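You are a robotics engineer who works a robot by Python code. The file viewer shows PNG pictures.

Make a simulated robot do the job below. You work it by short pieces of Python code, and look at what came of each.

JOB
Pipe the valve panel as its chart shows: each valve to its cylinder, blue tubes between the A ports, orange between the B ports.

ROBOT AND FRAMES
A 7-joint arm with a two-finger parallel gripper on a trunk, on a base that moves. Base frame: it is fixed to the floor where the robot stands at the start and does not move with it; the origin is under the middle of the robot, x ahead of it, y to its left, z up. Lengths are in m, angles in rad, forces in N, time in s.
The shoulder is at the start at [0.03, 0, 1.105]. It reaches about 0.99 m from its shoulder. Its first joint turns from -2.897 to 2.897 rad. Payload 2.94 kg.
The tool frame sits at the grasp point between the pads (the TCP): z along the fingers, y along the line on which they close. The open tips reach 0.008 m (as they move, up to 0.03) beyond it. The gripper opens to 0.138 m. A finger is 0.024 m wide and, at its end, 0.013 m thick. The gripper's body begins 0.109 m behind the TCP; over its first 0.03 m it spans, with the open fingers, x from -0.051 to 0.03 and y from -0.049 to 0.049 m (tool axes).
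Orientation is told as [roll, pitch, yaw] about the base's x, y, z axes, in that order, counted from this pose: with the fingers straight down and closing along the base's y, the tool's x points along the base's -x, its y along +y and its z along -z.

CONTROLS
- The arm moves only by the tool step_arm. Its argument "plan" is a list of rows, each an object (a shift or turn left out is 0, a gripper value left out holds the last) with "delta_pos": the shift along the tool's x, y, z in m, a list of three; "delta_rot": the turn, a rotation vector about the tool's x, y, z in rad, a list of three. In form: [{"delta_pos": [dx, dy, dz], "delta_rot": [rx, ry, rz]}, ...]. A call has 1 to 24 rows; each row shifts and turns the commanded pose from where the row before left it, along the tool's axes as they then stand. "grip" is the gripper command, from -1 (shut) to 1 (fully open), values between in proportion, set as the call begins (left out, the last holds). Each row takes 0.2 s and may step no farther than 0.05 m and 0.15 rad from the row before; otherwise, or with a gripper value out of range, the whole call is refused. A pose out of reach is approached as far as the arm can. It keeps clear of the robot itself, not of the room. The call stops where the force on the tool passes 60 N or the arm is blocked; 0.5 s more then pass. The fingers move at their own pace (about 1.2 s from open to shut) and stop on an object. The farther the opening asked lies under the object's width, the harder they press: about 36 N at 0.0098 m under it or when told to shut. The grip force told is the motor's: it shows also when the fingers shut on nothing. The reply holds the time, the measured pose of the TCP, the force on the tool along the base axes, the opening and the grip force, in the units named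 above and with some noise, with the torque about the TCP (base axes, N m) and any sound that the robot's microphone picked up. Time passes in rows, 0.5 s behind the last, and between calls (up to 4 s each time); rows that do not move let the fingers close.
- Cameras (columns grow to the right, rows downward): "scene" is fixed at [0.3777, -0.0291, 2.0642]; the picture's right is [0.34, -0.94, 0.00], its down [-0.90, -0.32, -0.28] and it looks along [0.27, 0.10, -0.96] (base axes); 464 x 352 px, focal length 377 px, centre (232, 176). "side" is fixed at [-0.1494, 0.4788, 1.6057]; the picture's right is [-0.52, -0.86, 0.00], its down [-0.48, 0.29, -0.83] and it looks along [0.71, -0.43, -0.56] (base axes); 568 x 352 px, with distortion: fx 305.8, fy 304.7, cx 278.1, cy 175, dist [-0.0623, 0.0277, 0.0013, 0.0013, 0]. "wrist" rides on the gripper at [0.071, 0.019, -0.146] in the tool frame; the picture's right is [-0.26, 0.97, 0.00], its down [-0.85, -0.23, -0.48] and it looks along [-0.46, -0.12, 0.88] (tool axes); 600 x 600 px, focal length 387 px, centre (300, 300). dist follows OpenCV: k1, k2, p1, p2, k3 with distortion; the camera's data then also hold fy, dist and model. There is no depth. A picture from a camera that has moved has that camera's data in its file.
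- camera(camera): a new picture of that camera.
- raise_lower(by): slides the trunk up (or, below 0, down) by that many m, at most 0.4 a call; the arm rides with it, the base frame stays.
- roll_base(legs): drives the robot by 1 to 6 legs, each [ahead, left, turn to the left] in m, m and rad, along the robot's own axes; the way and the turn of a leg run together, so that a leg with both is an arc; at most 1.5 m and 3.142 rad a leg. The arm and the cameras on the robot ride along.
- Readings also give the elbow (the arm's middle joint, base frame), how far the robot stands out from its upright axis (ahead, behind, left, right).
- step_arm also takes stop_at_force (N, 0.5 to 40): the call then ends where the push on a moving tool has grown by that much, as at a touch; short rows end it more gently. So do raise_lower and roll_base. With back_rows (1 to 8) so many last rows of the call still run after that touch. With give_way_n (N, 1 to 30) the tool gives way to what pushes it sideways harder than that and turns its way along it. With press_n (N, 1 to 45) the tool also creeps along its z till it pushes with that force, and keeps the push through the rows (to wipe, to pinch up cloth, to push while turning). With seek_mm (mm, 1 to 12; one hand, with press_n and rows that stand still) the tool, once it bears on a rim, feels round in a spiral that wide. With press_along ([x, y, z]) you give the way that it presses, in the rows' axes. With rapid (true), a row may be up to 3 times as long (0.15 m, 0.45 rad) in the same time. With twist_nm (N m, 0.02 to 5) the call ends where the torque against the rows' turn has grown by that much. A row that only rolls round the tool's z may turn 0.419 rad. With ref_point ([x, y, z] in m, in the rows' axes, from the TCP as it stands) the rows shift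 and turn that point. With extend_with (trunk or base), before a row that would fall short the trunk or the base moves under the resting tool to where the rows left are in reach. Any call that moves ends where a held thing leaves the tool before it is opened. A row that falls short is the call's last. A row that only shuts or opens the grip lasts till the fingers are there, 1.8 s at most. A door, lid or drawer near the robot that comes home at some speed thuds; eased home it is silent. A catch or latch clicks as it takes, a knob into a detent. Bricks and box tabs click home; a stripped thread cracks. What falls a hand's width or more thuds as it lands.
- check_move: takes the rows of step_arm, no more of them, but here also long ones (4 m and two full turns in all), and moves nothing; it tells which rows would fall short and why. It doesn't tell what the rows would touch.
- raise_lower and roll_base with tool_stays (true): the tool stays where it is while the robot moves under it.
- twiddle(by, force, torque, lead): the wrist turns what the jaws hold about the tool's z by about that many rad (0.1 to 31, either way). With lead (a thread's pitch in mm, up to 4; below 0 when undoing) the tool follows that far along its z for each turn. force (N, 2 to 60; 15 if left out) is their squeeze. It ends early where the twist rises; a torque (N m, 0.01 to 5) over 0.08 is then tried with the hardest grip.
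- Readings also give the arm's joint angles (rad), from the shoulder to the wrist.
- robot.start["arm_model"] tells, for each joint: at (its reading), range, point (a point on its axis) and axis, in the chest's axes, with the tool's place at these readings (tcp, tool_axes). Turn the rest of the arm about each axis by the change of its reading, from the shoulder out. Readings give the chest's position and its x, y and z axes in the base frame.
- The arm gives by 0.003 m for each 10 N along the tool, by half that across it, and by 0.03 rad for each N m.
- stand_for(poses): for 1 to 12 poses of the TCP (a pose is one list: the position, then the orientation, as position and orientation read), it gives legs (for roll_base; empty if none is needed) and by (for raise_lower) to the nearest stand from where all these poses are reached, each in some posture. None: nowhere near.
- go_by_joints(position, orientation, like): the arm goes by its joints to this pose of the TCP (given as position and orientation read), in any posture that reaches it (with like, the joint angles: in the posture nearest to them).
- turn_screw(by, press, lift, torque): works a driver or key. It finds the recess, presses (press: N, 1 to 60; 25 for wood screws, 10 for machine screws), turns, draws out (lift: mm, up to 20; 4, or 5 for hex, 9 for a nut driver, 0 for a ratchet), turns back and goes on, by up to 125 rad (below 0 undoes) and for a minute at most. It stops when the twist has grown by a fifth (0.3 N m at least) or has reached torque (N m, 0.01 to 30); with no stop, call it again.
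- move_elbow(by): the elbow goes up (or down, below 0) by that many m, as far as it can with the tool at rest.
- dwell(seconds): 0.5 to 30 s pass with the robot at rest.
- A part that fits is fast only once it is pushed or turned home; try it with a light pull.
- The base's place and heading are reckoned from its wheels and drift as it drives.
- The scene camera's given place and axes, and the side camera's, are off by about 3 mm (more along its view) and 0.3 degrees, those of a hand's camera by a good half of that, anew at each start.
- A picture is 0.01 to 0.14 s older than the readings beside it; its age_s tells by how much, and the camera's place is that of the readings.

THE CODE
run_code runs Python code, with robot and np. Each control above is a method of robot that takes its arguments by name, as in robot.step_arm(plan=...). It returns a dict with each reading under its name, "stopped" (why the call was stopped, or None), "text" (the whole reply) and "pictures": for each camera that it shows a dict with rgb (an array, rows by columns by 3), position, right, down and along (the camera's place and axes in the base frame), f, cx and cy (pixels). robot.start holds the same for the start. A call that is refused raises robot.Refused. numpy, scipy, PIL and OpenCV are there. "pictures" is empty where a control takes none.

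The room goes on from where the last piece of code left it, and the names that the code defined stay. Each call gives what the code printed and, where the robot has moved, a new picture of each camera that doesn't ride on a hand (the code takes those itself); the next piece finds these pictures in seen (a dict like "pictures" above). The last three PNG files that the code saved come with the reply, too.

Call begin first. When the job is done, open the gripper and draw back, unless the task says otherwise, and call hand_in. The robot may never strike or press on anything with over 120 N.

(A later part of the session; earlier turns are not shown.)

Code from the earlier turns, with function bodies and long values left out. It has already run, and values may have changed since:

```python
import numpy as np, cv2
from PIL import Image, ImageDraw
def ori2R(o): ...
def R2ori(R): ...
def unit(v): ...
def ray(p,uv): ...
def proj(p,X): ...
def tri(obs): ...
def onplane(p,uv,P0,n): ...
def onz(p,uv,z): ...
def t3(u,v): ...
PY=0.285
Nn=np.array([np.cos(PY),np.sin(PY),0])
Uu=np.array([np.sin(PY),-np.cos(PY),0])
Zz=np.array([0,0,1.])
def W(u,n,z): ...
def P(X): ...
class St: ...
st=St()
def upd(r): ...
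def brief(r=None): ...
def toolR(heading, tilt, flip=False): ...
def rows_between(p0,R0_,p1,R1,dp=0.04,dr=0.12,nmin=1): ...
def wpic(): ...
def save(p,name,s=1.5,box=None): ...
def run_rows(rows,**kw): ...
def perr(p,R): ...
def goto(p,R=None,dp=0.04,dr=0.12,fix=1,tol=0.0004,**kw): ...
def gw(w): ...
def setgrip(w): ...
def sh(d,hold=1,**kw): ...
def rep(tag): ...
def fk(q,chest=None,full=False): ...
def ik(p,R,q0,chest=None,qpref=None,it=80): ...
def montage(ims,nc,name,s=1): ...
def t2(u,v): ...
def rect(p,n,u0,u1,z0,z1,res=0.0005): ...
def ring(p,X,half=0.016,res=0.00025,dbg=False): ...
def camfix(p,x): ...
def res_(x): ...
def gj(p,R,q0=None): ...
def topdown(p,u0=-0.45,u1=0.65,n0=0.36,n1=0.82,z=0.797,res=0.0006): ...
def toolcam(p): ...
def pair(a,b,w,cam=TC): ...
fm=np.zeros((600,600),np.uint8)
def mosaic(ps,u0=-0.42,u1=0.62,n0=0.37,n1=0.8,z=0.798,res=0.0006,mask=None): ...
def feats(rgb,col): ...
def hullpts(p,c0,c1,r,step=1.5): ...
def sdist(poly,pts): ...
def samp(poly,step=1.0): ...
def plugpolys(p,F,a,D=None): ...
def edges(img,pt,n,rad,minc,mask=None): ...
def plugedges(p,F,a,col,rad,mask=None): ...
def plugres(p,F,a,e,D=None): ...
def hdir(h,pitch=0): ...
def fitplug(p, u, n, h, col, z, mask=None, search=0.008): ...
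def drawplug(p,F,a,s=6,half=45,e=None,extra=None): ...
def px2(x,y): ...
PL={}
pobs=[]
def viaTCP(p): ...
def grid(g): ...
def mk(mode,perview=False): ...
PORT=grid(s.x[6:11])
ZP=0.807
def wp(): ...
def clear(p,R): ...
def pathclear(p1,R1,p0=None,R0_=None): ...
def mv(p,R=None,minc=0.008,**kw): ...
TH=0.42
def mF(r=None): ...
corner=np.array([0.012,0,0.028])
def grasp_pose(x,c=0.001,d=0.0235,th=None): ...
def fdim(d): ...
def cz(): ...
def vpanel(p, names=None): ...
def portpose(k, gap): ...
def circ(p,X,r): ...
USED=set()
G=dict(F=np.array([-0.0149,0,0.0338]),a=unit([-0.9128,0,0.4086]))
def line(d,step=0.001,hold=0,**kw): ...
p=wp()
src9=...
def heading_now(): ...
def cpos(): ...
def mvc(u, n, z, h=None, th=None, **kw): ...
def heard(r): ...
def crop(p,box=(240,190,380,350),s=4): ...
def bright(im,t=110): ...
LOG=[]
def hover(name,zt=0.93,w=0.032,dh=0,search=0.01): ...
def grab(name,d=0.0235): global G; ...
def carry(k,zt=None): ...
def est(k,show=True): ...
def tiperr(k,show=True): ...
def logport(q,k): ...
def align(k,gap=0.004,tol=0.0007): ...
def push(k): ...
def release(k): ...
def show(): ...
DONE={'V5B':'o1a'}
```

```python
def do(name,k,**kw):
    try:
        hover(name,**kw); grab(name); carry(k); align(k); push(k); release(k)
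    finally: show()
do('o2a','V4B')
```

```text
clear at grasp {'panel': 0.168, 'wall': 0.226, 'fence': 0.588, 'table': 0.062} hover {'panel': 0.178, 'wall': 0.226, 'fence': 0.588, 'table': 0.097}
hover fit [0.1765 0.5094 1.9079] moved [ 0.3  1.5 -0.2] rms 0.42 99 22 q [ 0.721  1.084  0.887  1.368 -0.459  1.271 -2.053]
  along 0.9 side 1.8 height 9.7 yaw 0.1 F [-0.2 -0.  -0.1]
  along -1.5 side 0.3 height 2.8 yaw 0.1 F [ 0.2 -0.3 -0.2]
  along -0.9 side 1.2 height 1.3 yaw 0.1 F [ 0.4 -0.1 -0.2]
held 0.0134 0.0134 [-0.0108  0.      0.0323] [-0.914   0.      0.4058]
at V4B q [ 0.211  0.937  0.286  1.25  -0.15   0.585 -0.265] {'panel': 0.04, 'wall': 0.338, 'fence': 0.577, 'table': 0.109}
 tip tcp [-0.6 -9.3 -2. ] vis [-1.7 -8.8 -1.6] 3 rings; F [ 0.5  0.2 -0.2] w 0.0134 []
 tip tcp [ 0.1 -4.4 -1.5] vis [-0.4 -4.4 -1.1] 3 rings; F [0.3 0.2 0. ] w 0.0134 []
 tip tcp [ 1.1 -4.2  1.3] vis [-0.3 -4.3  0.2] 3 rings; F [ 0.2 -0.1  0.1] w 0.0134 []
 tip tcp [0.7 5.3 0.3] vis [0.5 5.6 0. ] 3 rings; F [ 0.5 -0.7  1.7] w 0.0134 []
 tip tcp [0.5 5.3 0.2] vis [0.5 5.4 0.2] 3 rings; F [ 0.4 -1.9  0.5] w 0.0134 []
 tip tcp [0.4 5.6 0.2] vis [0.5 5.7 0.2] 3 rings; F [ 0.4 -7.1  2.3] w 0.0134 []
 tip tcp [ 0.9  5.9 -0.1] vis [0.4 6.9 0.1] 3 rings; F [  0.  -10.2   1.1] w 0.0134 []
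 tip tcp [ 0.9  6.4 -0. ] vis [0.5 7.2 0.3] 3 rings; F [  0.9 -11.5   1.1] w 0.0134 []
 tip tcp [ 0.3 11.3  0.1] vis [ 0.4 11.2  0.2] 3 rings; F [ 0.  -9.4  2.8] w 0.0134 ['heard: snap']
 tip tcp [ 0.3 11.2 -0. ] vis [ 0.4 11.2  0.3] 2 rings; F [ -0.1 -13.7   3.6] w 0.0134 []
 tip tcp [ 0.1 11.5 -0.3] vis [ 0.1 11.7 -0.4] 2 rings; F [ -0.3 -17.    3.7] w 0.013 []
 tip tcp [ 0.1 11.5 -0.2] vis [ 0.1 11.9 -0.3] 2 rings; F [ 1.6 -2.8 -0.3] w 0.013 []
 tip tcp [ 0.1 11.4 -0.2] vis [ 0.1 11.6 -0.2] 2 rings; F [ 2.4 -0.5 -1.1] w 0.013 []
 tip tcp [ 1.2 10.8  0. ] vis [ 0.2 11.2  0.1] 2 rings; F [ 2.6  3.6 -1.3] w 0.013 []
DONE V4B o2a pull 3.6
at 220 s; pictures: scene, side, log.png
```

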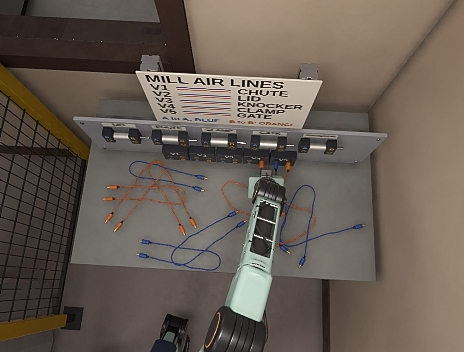

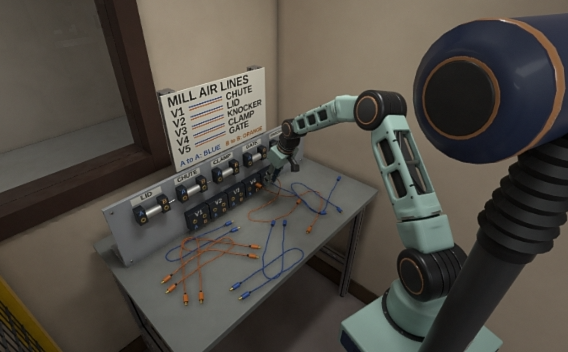

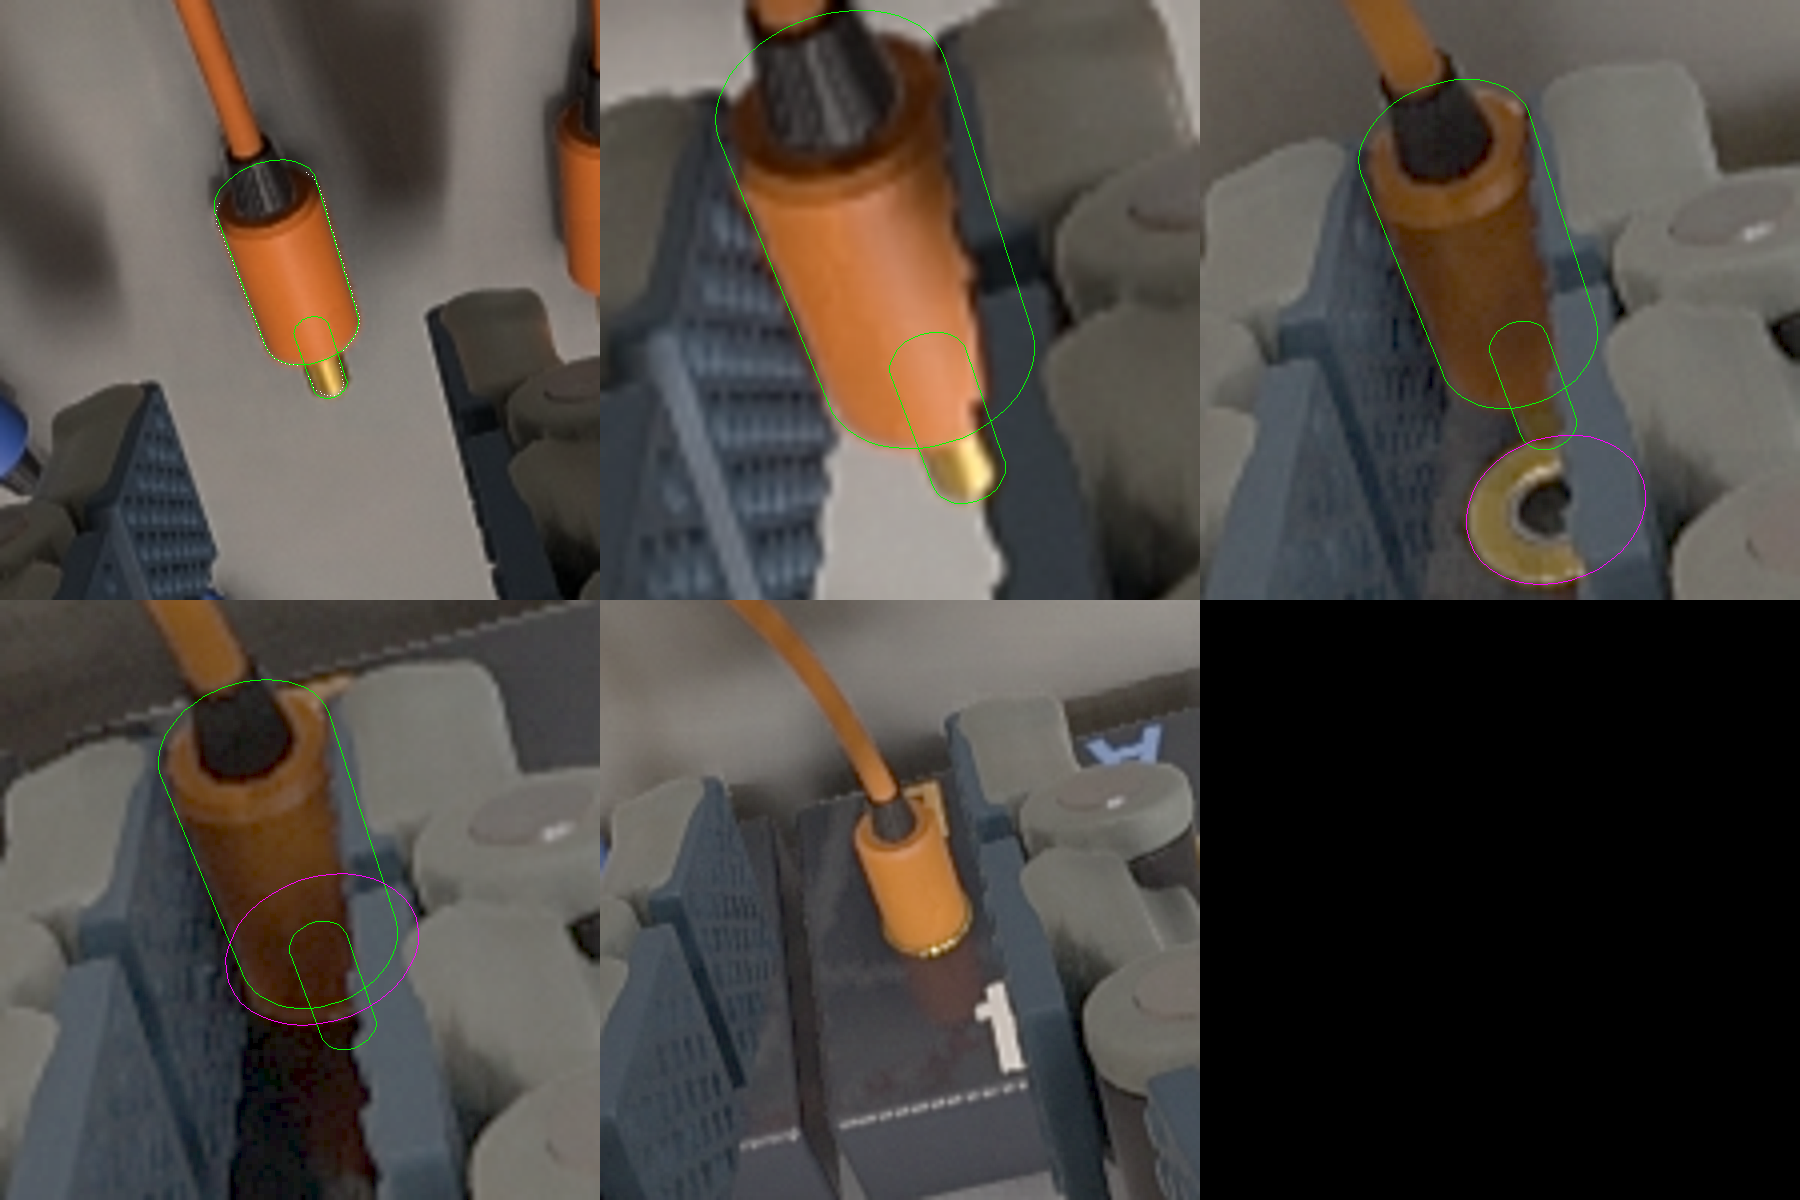

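```python
def overview(us=(0.36,0.1,-0.15),n=0.52,name='map'):
    c=cpos(); 
    if c[2]<0.97: mvc(c[0],min(c[1],0.62),0.98)
    setgrip(0.138); ps=[]
    for u in us:
        mv(W(u,n,1.05),toolR(PY,-0.12)); upd(robot.dwell(seconds=0.5)); ps.append(wp())
    save(mosaic(ps,z=0.804),name,1); return ps
ov=overview((0.36,0.18)); print(st.q)
```

```text
[ 0.211  0.545  0.269  1.358 -0.171  1.381 -0.215]
at 227 s; pictures: scene, side, map.png
```

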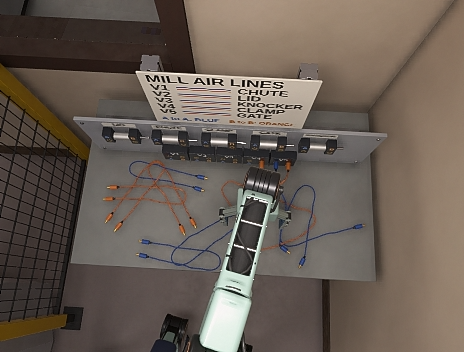

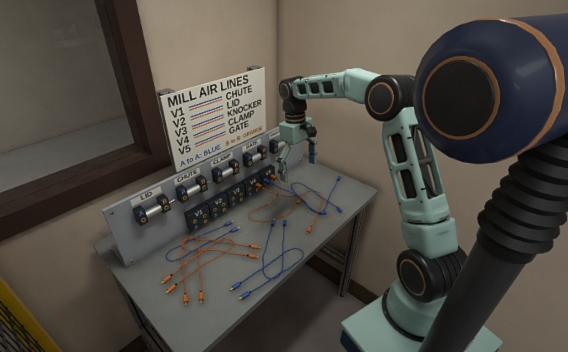

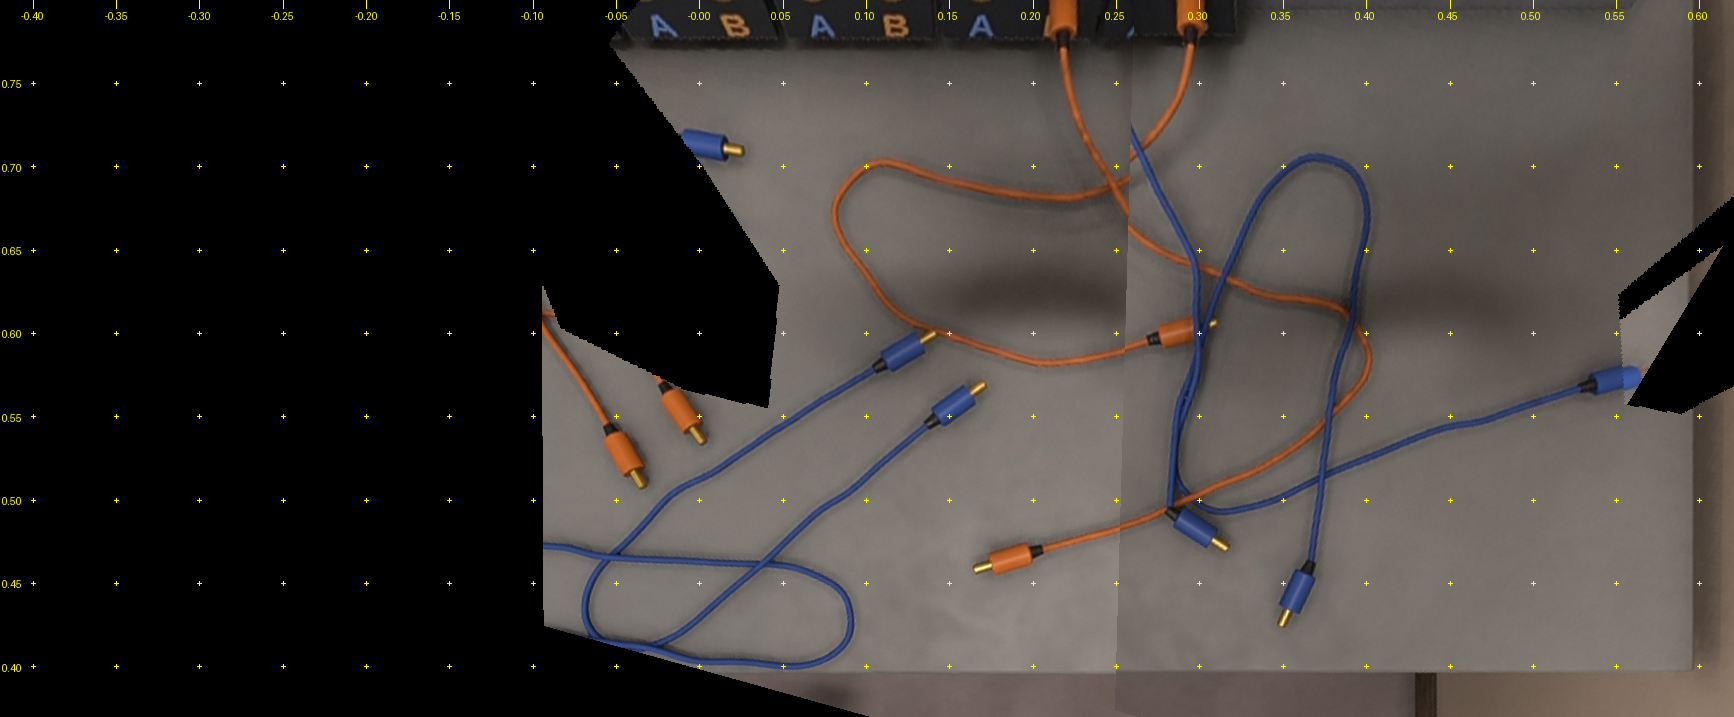

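```python
save(mosaic(ov[:1],0.2,0.46,0.41,0.77,z=0.804,res=0.0003),'w',1)
save(mosaic(ov[1:],0.2,0.46,0.41,0.77,z=0.804,res=0.0003),'w2',1)
```

```text
at 227 s; pictures: w.png, w2.png
```

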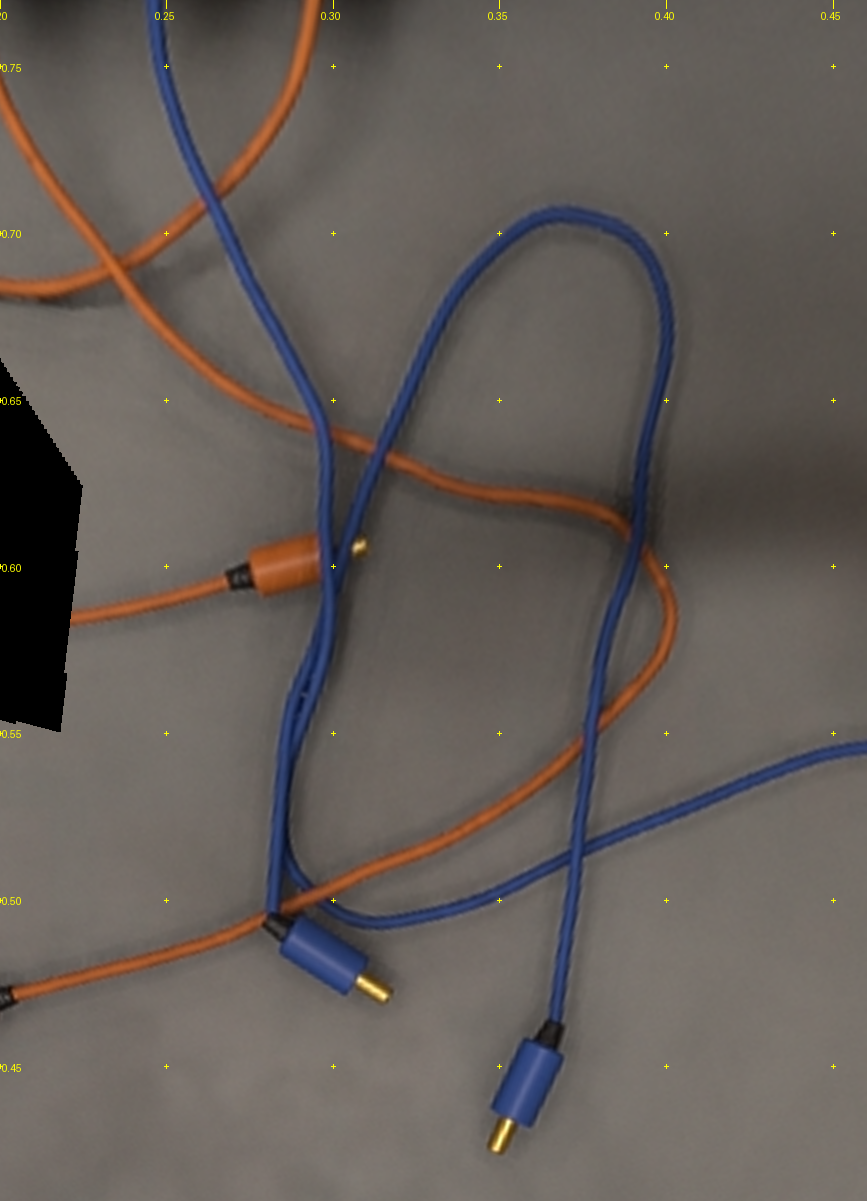

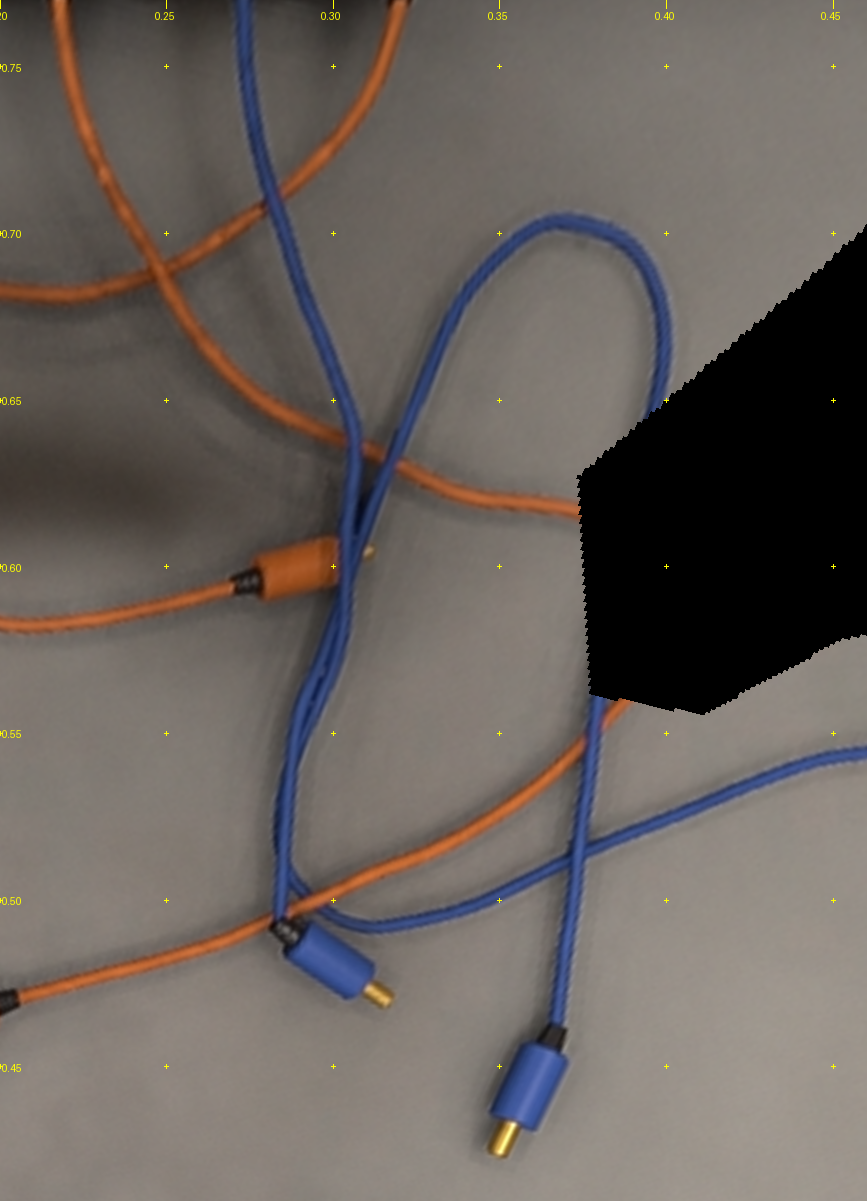

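```python
src10 = r'''
def heading_now():
    f=np.cross(st.R[:,1],Zz); h=np.arctan2(-(f@Uu),f@Nn); q=st.q; he=-q[0]+0.7*q[2]-q[6]-PY
    return h+2*np.pi*np.round((he-h)/(2*np.pi))
def guard(r):
    if r['stopped']: brief(r); raise Exception('tug or touch: '+str(r['stopped']))
def carry(k,zt=None,via=None,fl=6):
    tp,tR=portpose(k,0.06); c=P(tp+tR@corner); c0=cpos(); h0=heading_now()
    zt=zt or max(0.89,c[2]); kw=dict(dp=0.02,stop_at_force=fl)
    guard(mvc(c0[0],c0[1],0.875 if zt<0.9 else 0.9,**kw))
    if via is not None:
        for i,v in enumerate(via): guard(mvc(v[0],v[1],v[2] if len(v)>2 else zt,h0*(1-(i+1)/(len(via)+0.5)),**kw))
    elif abs(h0)>0.6: guard(mvc((c0[0]+c[0])/2,max(0.6,min(0.64,(c0[1]+c[1])/2)),zt,h0/2,**kw))
    guard(mv(tp+Zz*(zt-c[2])*0.5,tR,**kw))
    tp,tR=portpose(k,0.010); guard(mv(tp,tR,**kw)); upd(robot.dwell(seconds=0.5)); print('at',k,'q',st.q,clear(st.p,st.R),'F',mF().round(1))
def refit(name,u,n,hdeg,ps,search=0.012):
    best=None
    for p in ps:
        uv=proj(p,W(u,n,ZP))
        if not(25<uv[0]<575 and 25<uv[1]<575) or fm[int(uv[1]),int(uv[0])]: continue
        r_=fitplug(p,u,n,np.radians(hdeg),name[0],ZP,fm,search)
        if r_ and (best is None or len(r_[1][0])>len(best[1][0])): best=r_
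    PL[name]=best[0]; print(name,best[0][:2],np.degrees(best[0][2]).round(1),'rms %.2f'%best[2])
def ikshow(name,dh=0):
    gp,gR=grasp_pose(PL[name]+[0,0,dh]); h=PL[name][2]+dh; az=np.arctan2(-PL[name][0],PL[name][1])
    print(name,clear(gp,gR))
    for q3 in (-0.6,0,0.6):
        q,e=ik(gp,gR,[-az-PY,0.8,q3,1.3,0,1.2,np.clip(az-h,-2.9,2.9)],qpref=q3); print('  ',q.round(2),round(e,4))
'''
open('/workdir/h10.py','w').write(src10); exec(src10)
refit('b4b',0.358,0.445,158,ov); ikshow('b4b'); ikshow('b4b',-2*np.pi); print(heading_now())
```

```text
b4b [0.3581 0.4459] 154.8 rms 0.41
b4b {'panel': 0.141, 'wall': 0.115, 'fence': 0.735, 'table': 0.062}
   [ 0.59  1.2   0.53  0.93 -0.54  1.54 -3.  ] 0.0363
   [ 0.63  1.23  0.63  0.93 -0.63  1.57 -3.  ] 0.0233
   [ 0.68  1.27  0.77  0.93 -0.75  1.6  -3.  ] 0.0082
b4b {'panel': 0.141, 'wall': 0.115, 'fence': 0.735, 'table': 0.062}
   [ 0.11  1.22 -0.6   0.93  0.43  1.52  2.71] 0.0
   [ 0.37  1.15 -0.    0.93 -0.09  1.47  2.96] 0.0
   [ 0.46  1.16  0.21  0.93 -0.26  1.49  3.  ] 0.013
0.0006289514832440095
at 227 s; pictures: none, as the robot has not moved
```

```python
try:
    hover('b4b'); print(st.last['elbow'],heading_now()); grab('b4b')
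finally: show()
```

```text
clear at grasp {'panel': 0.141, 'wall': 0.115, 'fence': 0.735, 'table': 0.062} hover {'panel': 0.141, 'wall': 0.115, 'fence': 0.735, 'table': 0.097}
hover fit [0.3558 0.4454 2.6954] moved [-2.3 -0.5 -0.4] rms 0.30 88 20 q [ 0.71   1.243  0.867  0.93  -0.803  1.686 -3.005]
[0.3129, -0.2035, 1.1987] 2.7000388164305167
  along -1.0 side 2.9 height 9.7 yaw -0.3 F [-0.2  0.3 -0. ]
  along 0.6 side -0.1 height 1.9 yaw -0.3 F [ 0.3 -0.6  0.1]
held 0.0127 0.0127 [-0.0119  0.      0.0337] [-0.9123  0.      0.4095]
at 241 s; pictures: scene, side, log.png
```

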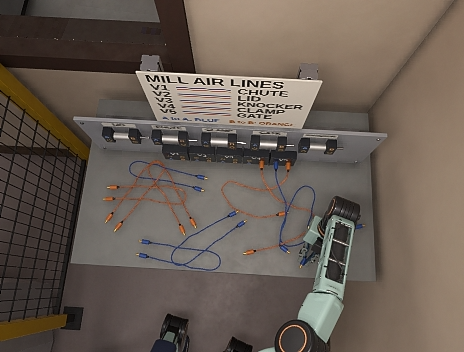

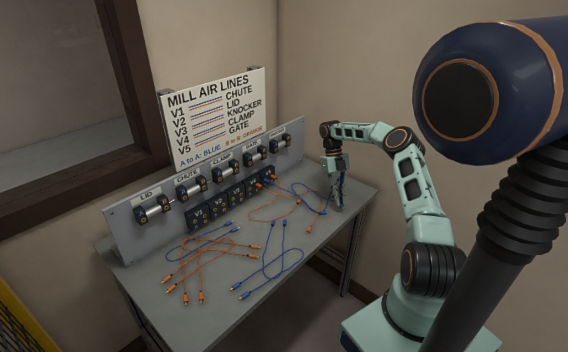

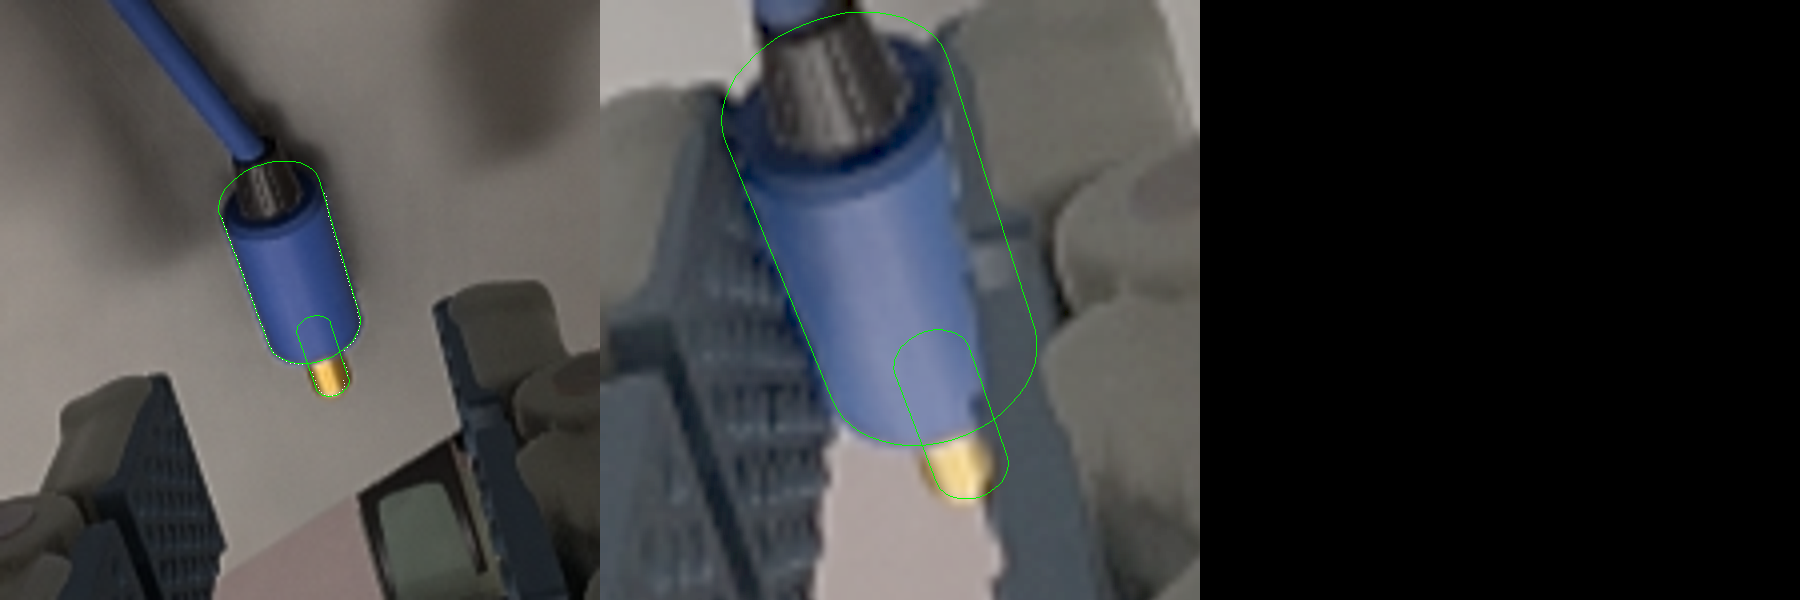

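```python
try:
    carry('V4A',via=[(0.26,0.52),(0.18,0.6)]); align('V4A'); push('V4A'); release('V4A')
finally: show()
ov=overview((0.36,0.1,-0.15)); print(st.q)
```

```text
at V4A q [ 0.136  0.88   0.258  1.346 -0.162  0.527 -0.168] {'panel': 0.044, 'wall': 0.384, 'fence': 0.532, 'table': 0.113} F [ 0.4  0.2 -0.4]
 tip tcp [ -2.9 -10.9   1.2] vis [ -3.5 -10.    0.4] 3 rings; F [ 0.4  0.2 -0.4] w 0.0133 []
 tip tcp [ 1.4 -5.3 -0.2] vis [ 0.7 -5.3 -0.8] 2 rings; F [ 0.  -0.2 -0.4] w 0.0133 []
 tip tcp [ 0.5 -4.7 -0.2] vis [ 0.  -4.5 -0.5] 2 rings; F [ 0.1 -0.1  0.2] w 0.0133 []
 tip tcp [ 0.1  4.7 -0.7] vis [0.  6.  0.2] 2 rings; F [ 0.3 -4.2 -0.1] w 0.0125 []
 tip tcp [0.4 5.9 0.6] vis [0.1 6.8 0.2] 2 rings; F [ 0.3 -7.2  0.9] w 0.0125 []
 tip tcp [1.  7.3 0.6] vis [0.  7.7 0. ] 2 rings; F [ 0.3 -9.8  1.4] w 0.0125 []
 tip tcp [ 1.1 10.5  0.3] vis [ 0.  11.  -0.1] 2 rings; F [ 0.8 -9.5  1.9] w 0.0125 ['heard: snap']
 tip tcp [ 0.9 12.2  0.2] vis [ 0.  12.3 -0.1] 2 rings; F [ -0.  -10.4   1.1] w 0.0125 []
 tip tcp [ 0.9 12.3  0.1] vis [ 0.  12.1 -0.1] 2 rings; F [ -0.1 -15.7   3.1] w 0.0125 []
 tip tcp [ 0.9 12.3  0.2] vis [ 0.  12.3 -0.2] 2 rings; F [ 0.7 -2.7  0. ] w 0.0125 []
 tip tcp [ 0.8 12.2  0.3] vis [ 0.  12.2 -0.1] 2 rings; F [ 0.5  1.4 -0.6] w 0.0125 []
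 tip tcp [-0.1 12.5  0.6] vis [ 0.  12.2  0. ] 2 rings; F [ 1.6  4.9 -0.6] w 0.0125 []
DONE V4A b4b pull 4.9
[-0.288  0.536  0.429  1.4   -0.171  1.361  0.433]
at 288 s; pictures: scene, side, log.png, map.png
```

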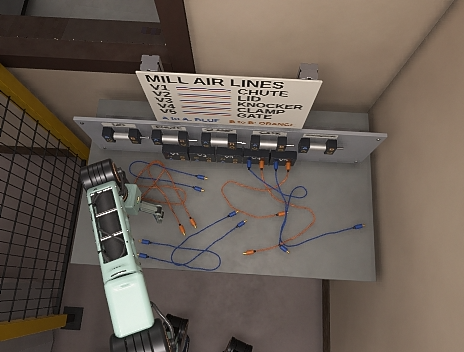

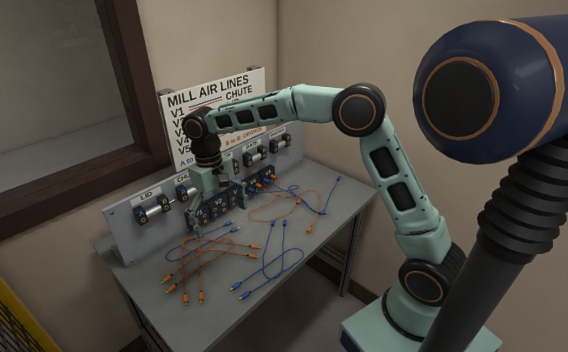

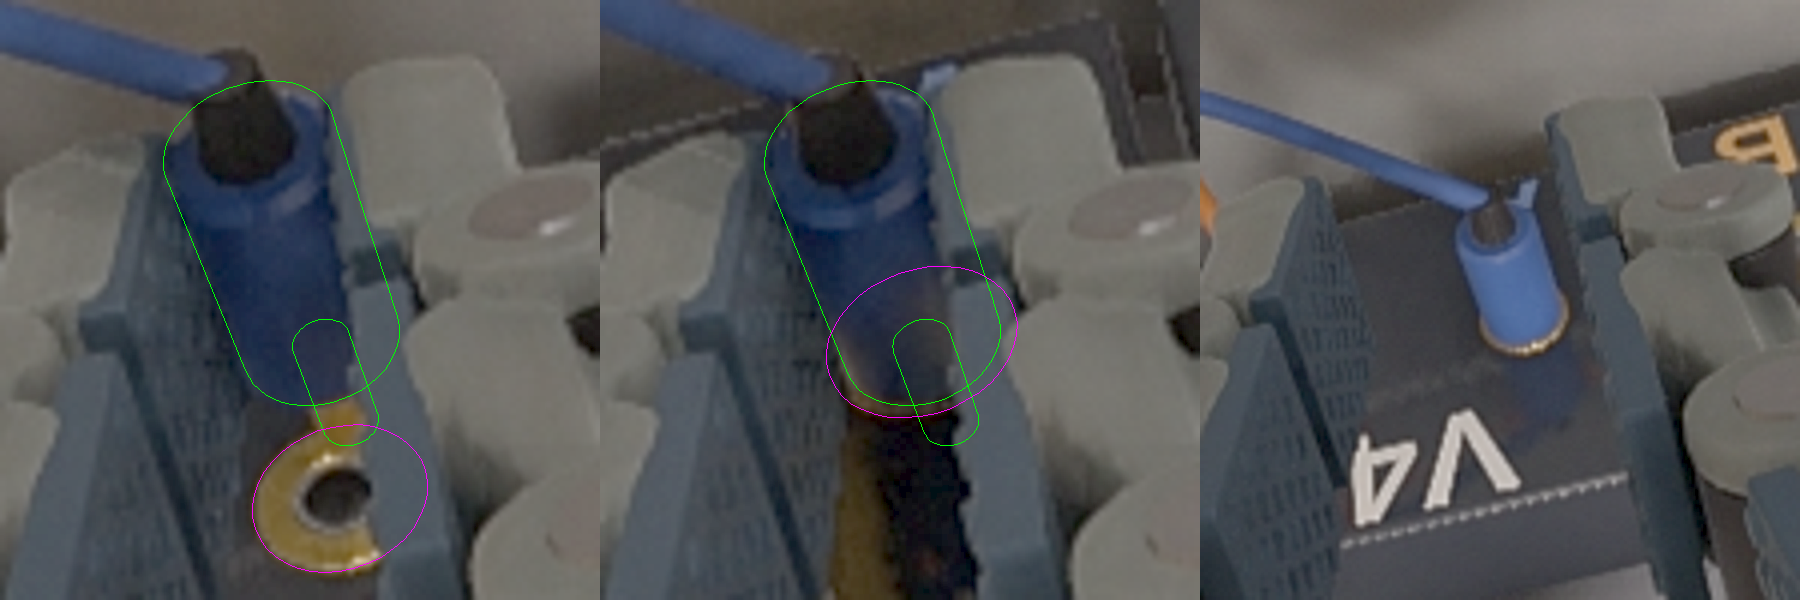

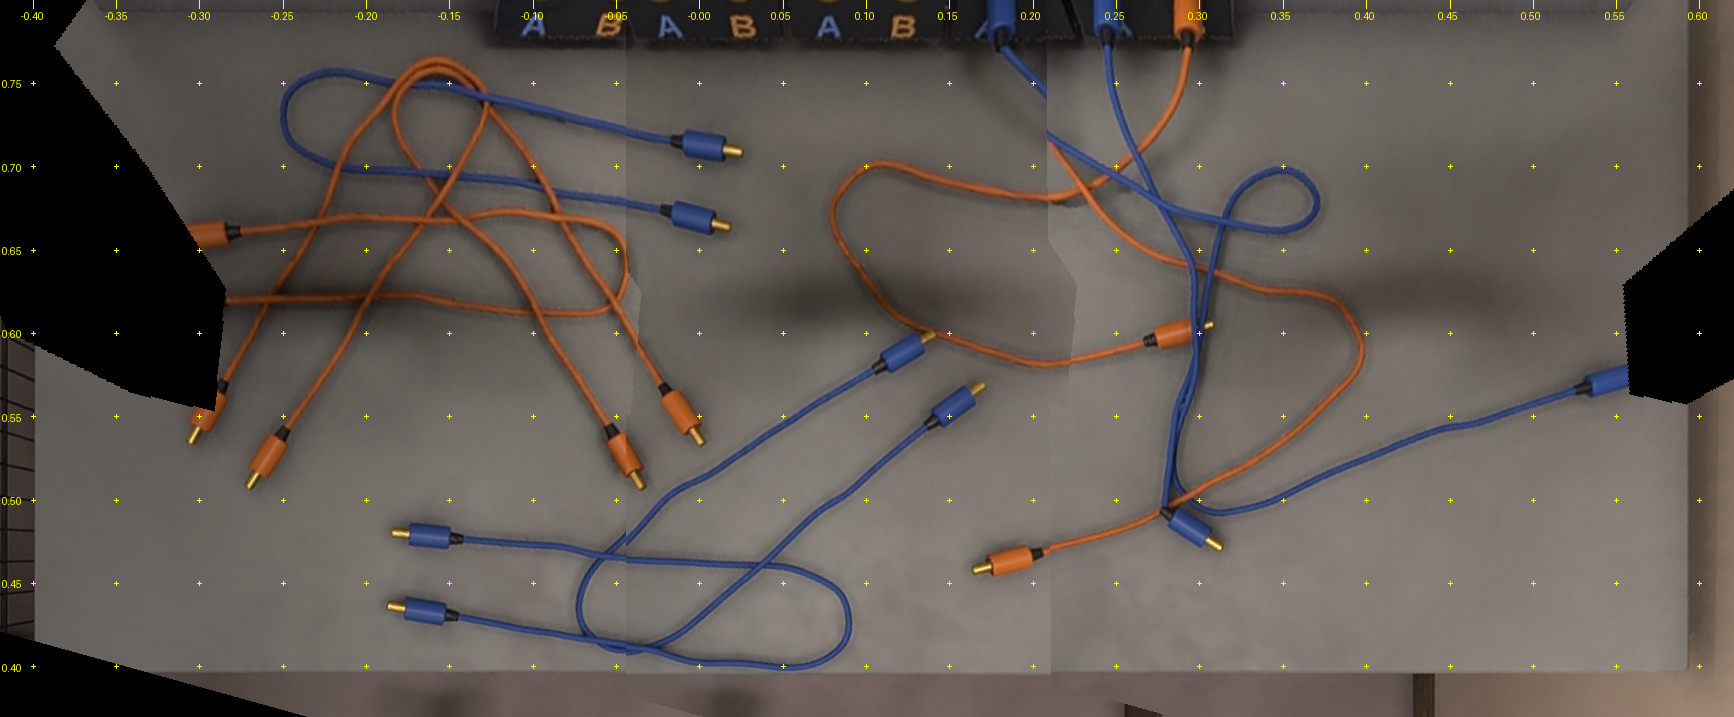

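```python
refit('b2a',0.122,0.588,-60,ov)
do('b2a','V3A')
```

```text
b2a [0.1208 0.5875] -59.1 rms 0.43
clear at grasp {'panel': 0.136, 'wall': 0.461, 'fence': 0.35, 'table': 0.062} hover {'panel': 0.136, 'wall': 0.461, 'fence': 0.35, 'table': 0.097}
hover fit [ 0.1195  0.5881 -1.0359] moved [-1.3  0.5 -0.3] rms 0.42 92 15 q [-0.374  0.675 -0.133  1.794 -0.569  0.525  1.496]
  along -0.8 side -1.4 height 8.6 yaw -0.0 F [ 0.1 -0.1 -0.4]
  along -0.7 side -0.6 height 2.6 yaw 0.0 F [0.1 0.  0.3]
  along 0.4 side -0.6 height 2.3 yaw 0.0 F [-0.5  0.2  1.2]
held 0.0128 0.0128 [-0.0116  0.      0.0338] [-0.9132  0.      0.4076]
at V3A q [ 0.115  0.874  0.443  1.422 -0.552  0.527  0.255] {'panel': 0.044, 'wall': 0.47, 'fence': 0.445, 'table': 0.114} F [-0.5  0.1  0.1]
 tip tcp [  0.  -11.3   2.3] vis [  0.1 -10.1   0.5] 3 rings; F [-0.5  0.1  0.1] w 0.0128 []
 tip tcp [ 0.4 -4.6  0.6] vis [-0.3 -3.4  0.2] 3 rings; F [-0.  -0.2 -0.2] w 0.0128 []
 tip tcp [ 0.2  6.5 -0.1] vis [-0.3  6.8 -0.9] 2 rings; F [ 0.5 -4.3  0. ] w 0.0132 []
 tip tcp [-0.2  6.2 -0.7] vis [-0.3  7.4 -1. ] 2 rings; F [ 0.5 -6.5  0.2] w 0.0132 []
 tip tcp [-0.7  7.4 -0.9] vis [-0.3  8.4 -1. ] 2 rings; F [ 1.3 -9.4  1.5] w 0.0132 []
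 tip tcp [1.4 8.2 0.7] vis [-0.3  9.  -0.8] 2 rings; F [  2.1 -11.6   1.2] w 0.0132 []
 tip tcp [ 0.6 11.8 -0.7] vis [-0.2 12.9 -1. ] 2 rings; F [ 2.4 -9.   1. ] w 0.0132 ['heard: snap']
 tip tcp [ 0.5 11.9 -0.8] vis [-0.2 13.  -0.9] 2 rings; F [  2.3 -10.4   2.1] w 0.0132 []
 tip tcp [ 0.6 11.9 -0.8] vis [-0.2 13.  -0.9] 2 rings; F [  2.  -12.2   1.9] w 0.0132 []
 tip tcp [ 0.7 12.1 -1.2] vis [-0.2 13.3 -1.4] 2 rings; F [  1.  -17.5   3.3] w 0.0129 []
 tip tcp [ 0.1 13.  -1.4] vis [-0.2 13.3 -1.4] 2 rings; F [ 2.  -2.3 -0. ] w 0.0129 []
 tip tcp [ 0.2 13.  -1.4] vis [-0.1 13.2 -1.4] 2 rings; F [ 2.4  0.  -0.5] w 0.0129 []
 tip tcp [ 0.1 13.  -1.4] vis [-0.2 13.4 -1.4] 2 rings; F [ 2.7  2.3 -0.6] w 0.0129 []
 tip tcp [ 0.1 13.  -1.4] vis [-0.1 13.1 -1.1] 2 rings; F [ 2.7  5.9 -2.4] w 0.0129 []
DONE V3A b2a pull 5.9
at 332 s; pictures: scene, side, log.png
```

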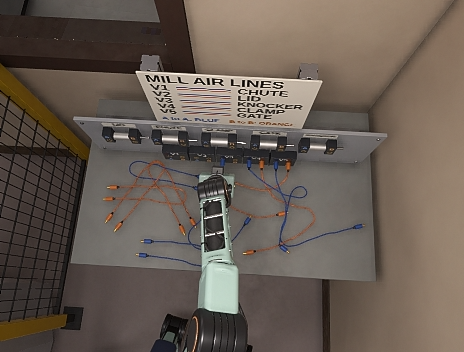

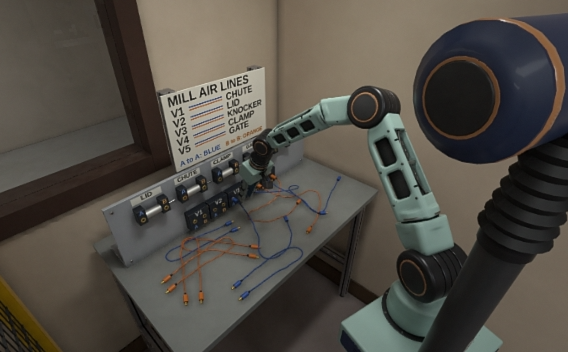

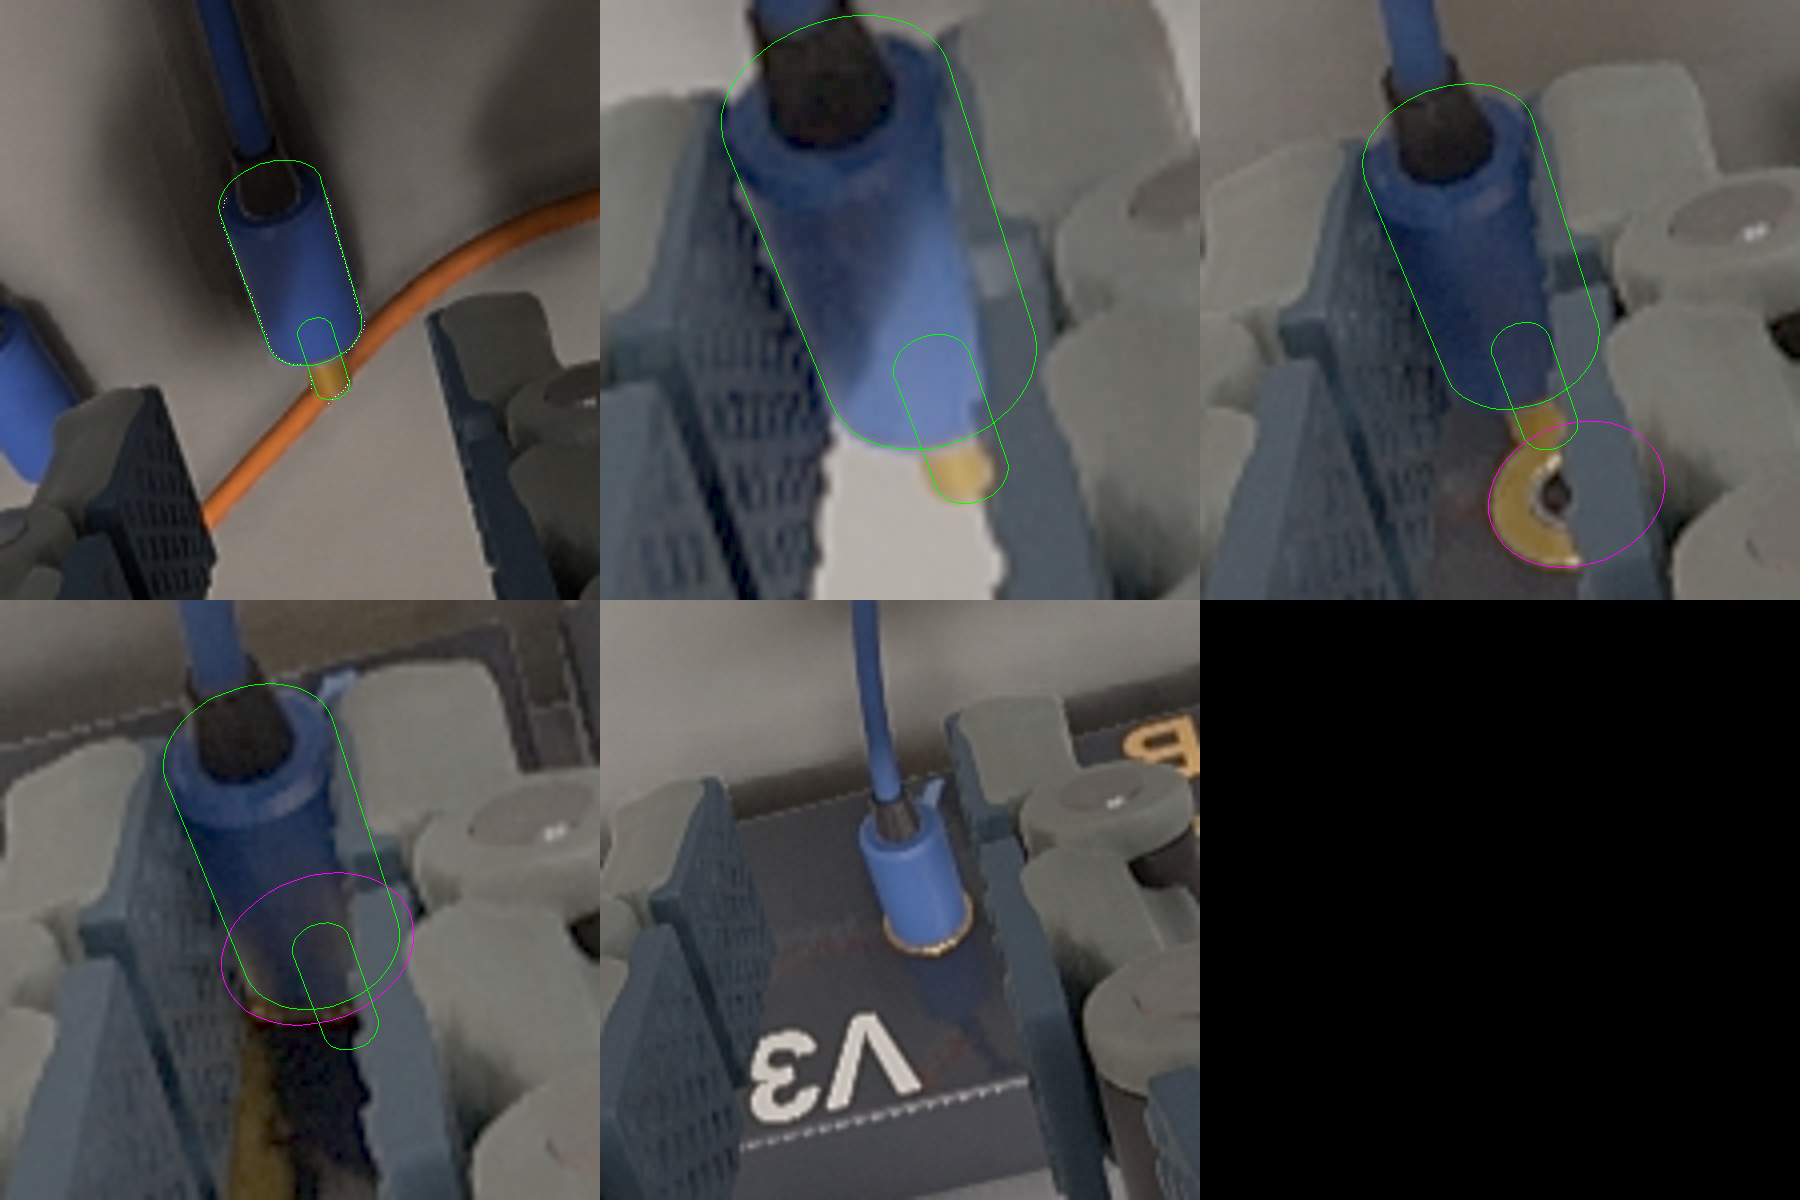

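```python
refit('b1a',0.003,0.7125,-100,ov); refit('b1b',-0.004,0.670,-105,ov)
x=PL['b1a']; h=np.radians(-64); th=0.55
C=W(x[0],x[1],0.8025)-hdir(h)*0.007; c=P(C); R=toolR(PY+h,th)
print(clear(C-R@corner,R),clear(C-R@corner+Zz*0.06,R))
c0=cpos(); mvc(c0[0],0.65,0.92); setgrip(0.042)
mvc(c[0],c[1]-0.03,0.89,h,th); mvc(c[0],c[1],0.83,h,th,dp=0.015); upd(robot.dwell(seconds=0.5)); brief()
p=wp(); r_=fitplug(p,*x,'b',ZP); print(r_[0],r_[2]); save(p,'w',2)
```

```text
b1a [0.0014 0.7111] -99.4 rms 0.34
b1b [-0.0055  0.6686] -105.1 rms 0.37
{'panel': 0.016, 'wall': 0.598, 'fence': 0.213, 'table': 0.059} {'panel': 0.016, 'wall': 0.598, 'fence': 0.213, 'table': 0.119}
t 337.6 P [-0.0103  0.7075  0.8612] ori [-0.004, -0.552, -0.826] F [-0.5 -0.5  0.2] w 0.042 gf 0.0 q [-0.581, 1.026, -0.115, 1.148, -0.56, 0.927, 1.686] stop None ['mean force: [-0.04, -0.16, -0.22]']
[ 0.0026  0.712  -1.7324] 0.27623417348289914
at 338 s; pictures: scene, side, w.png
```

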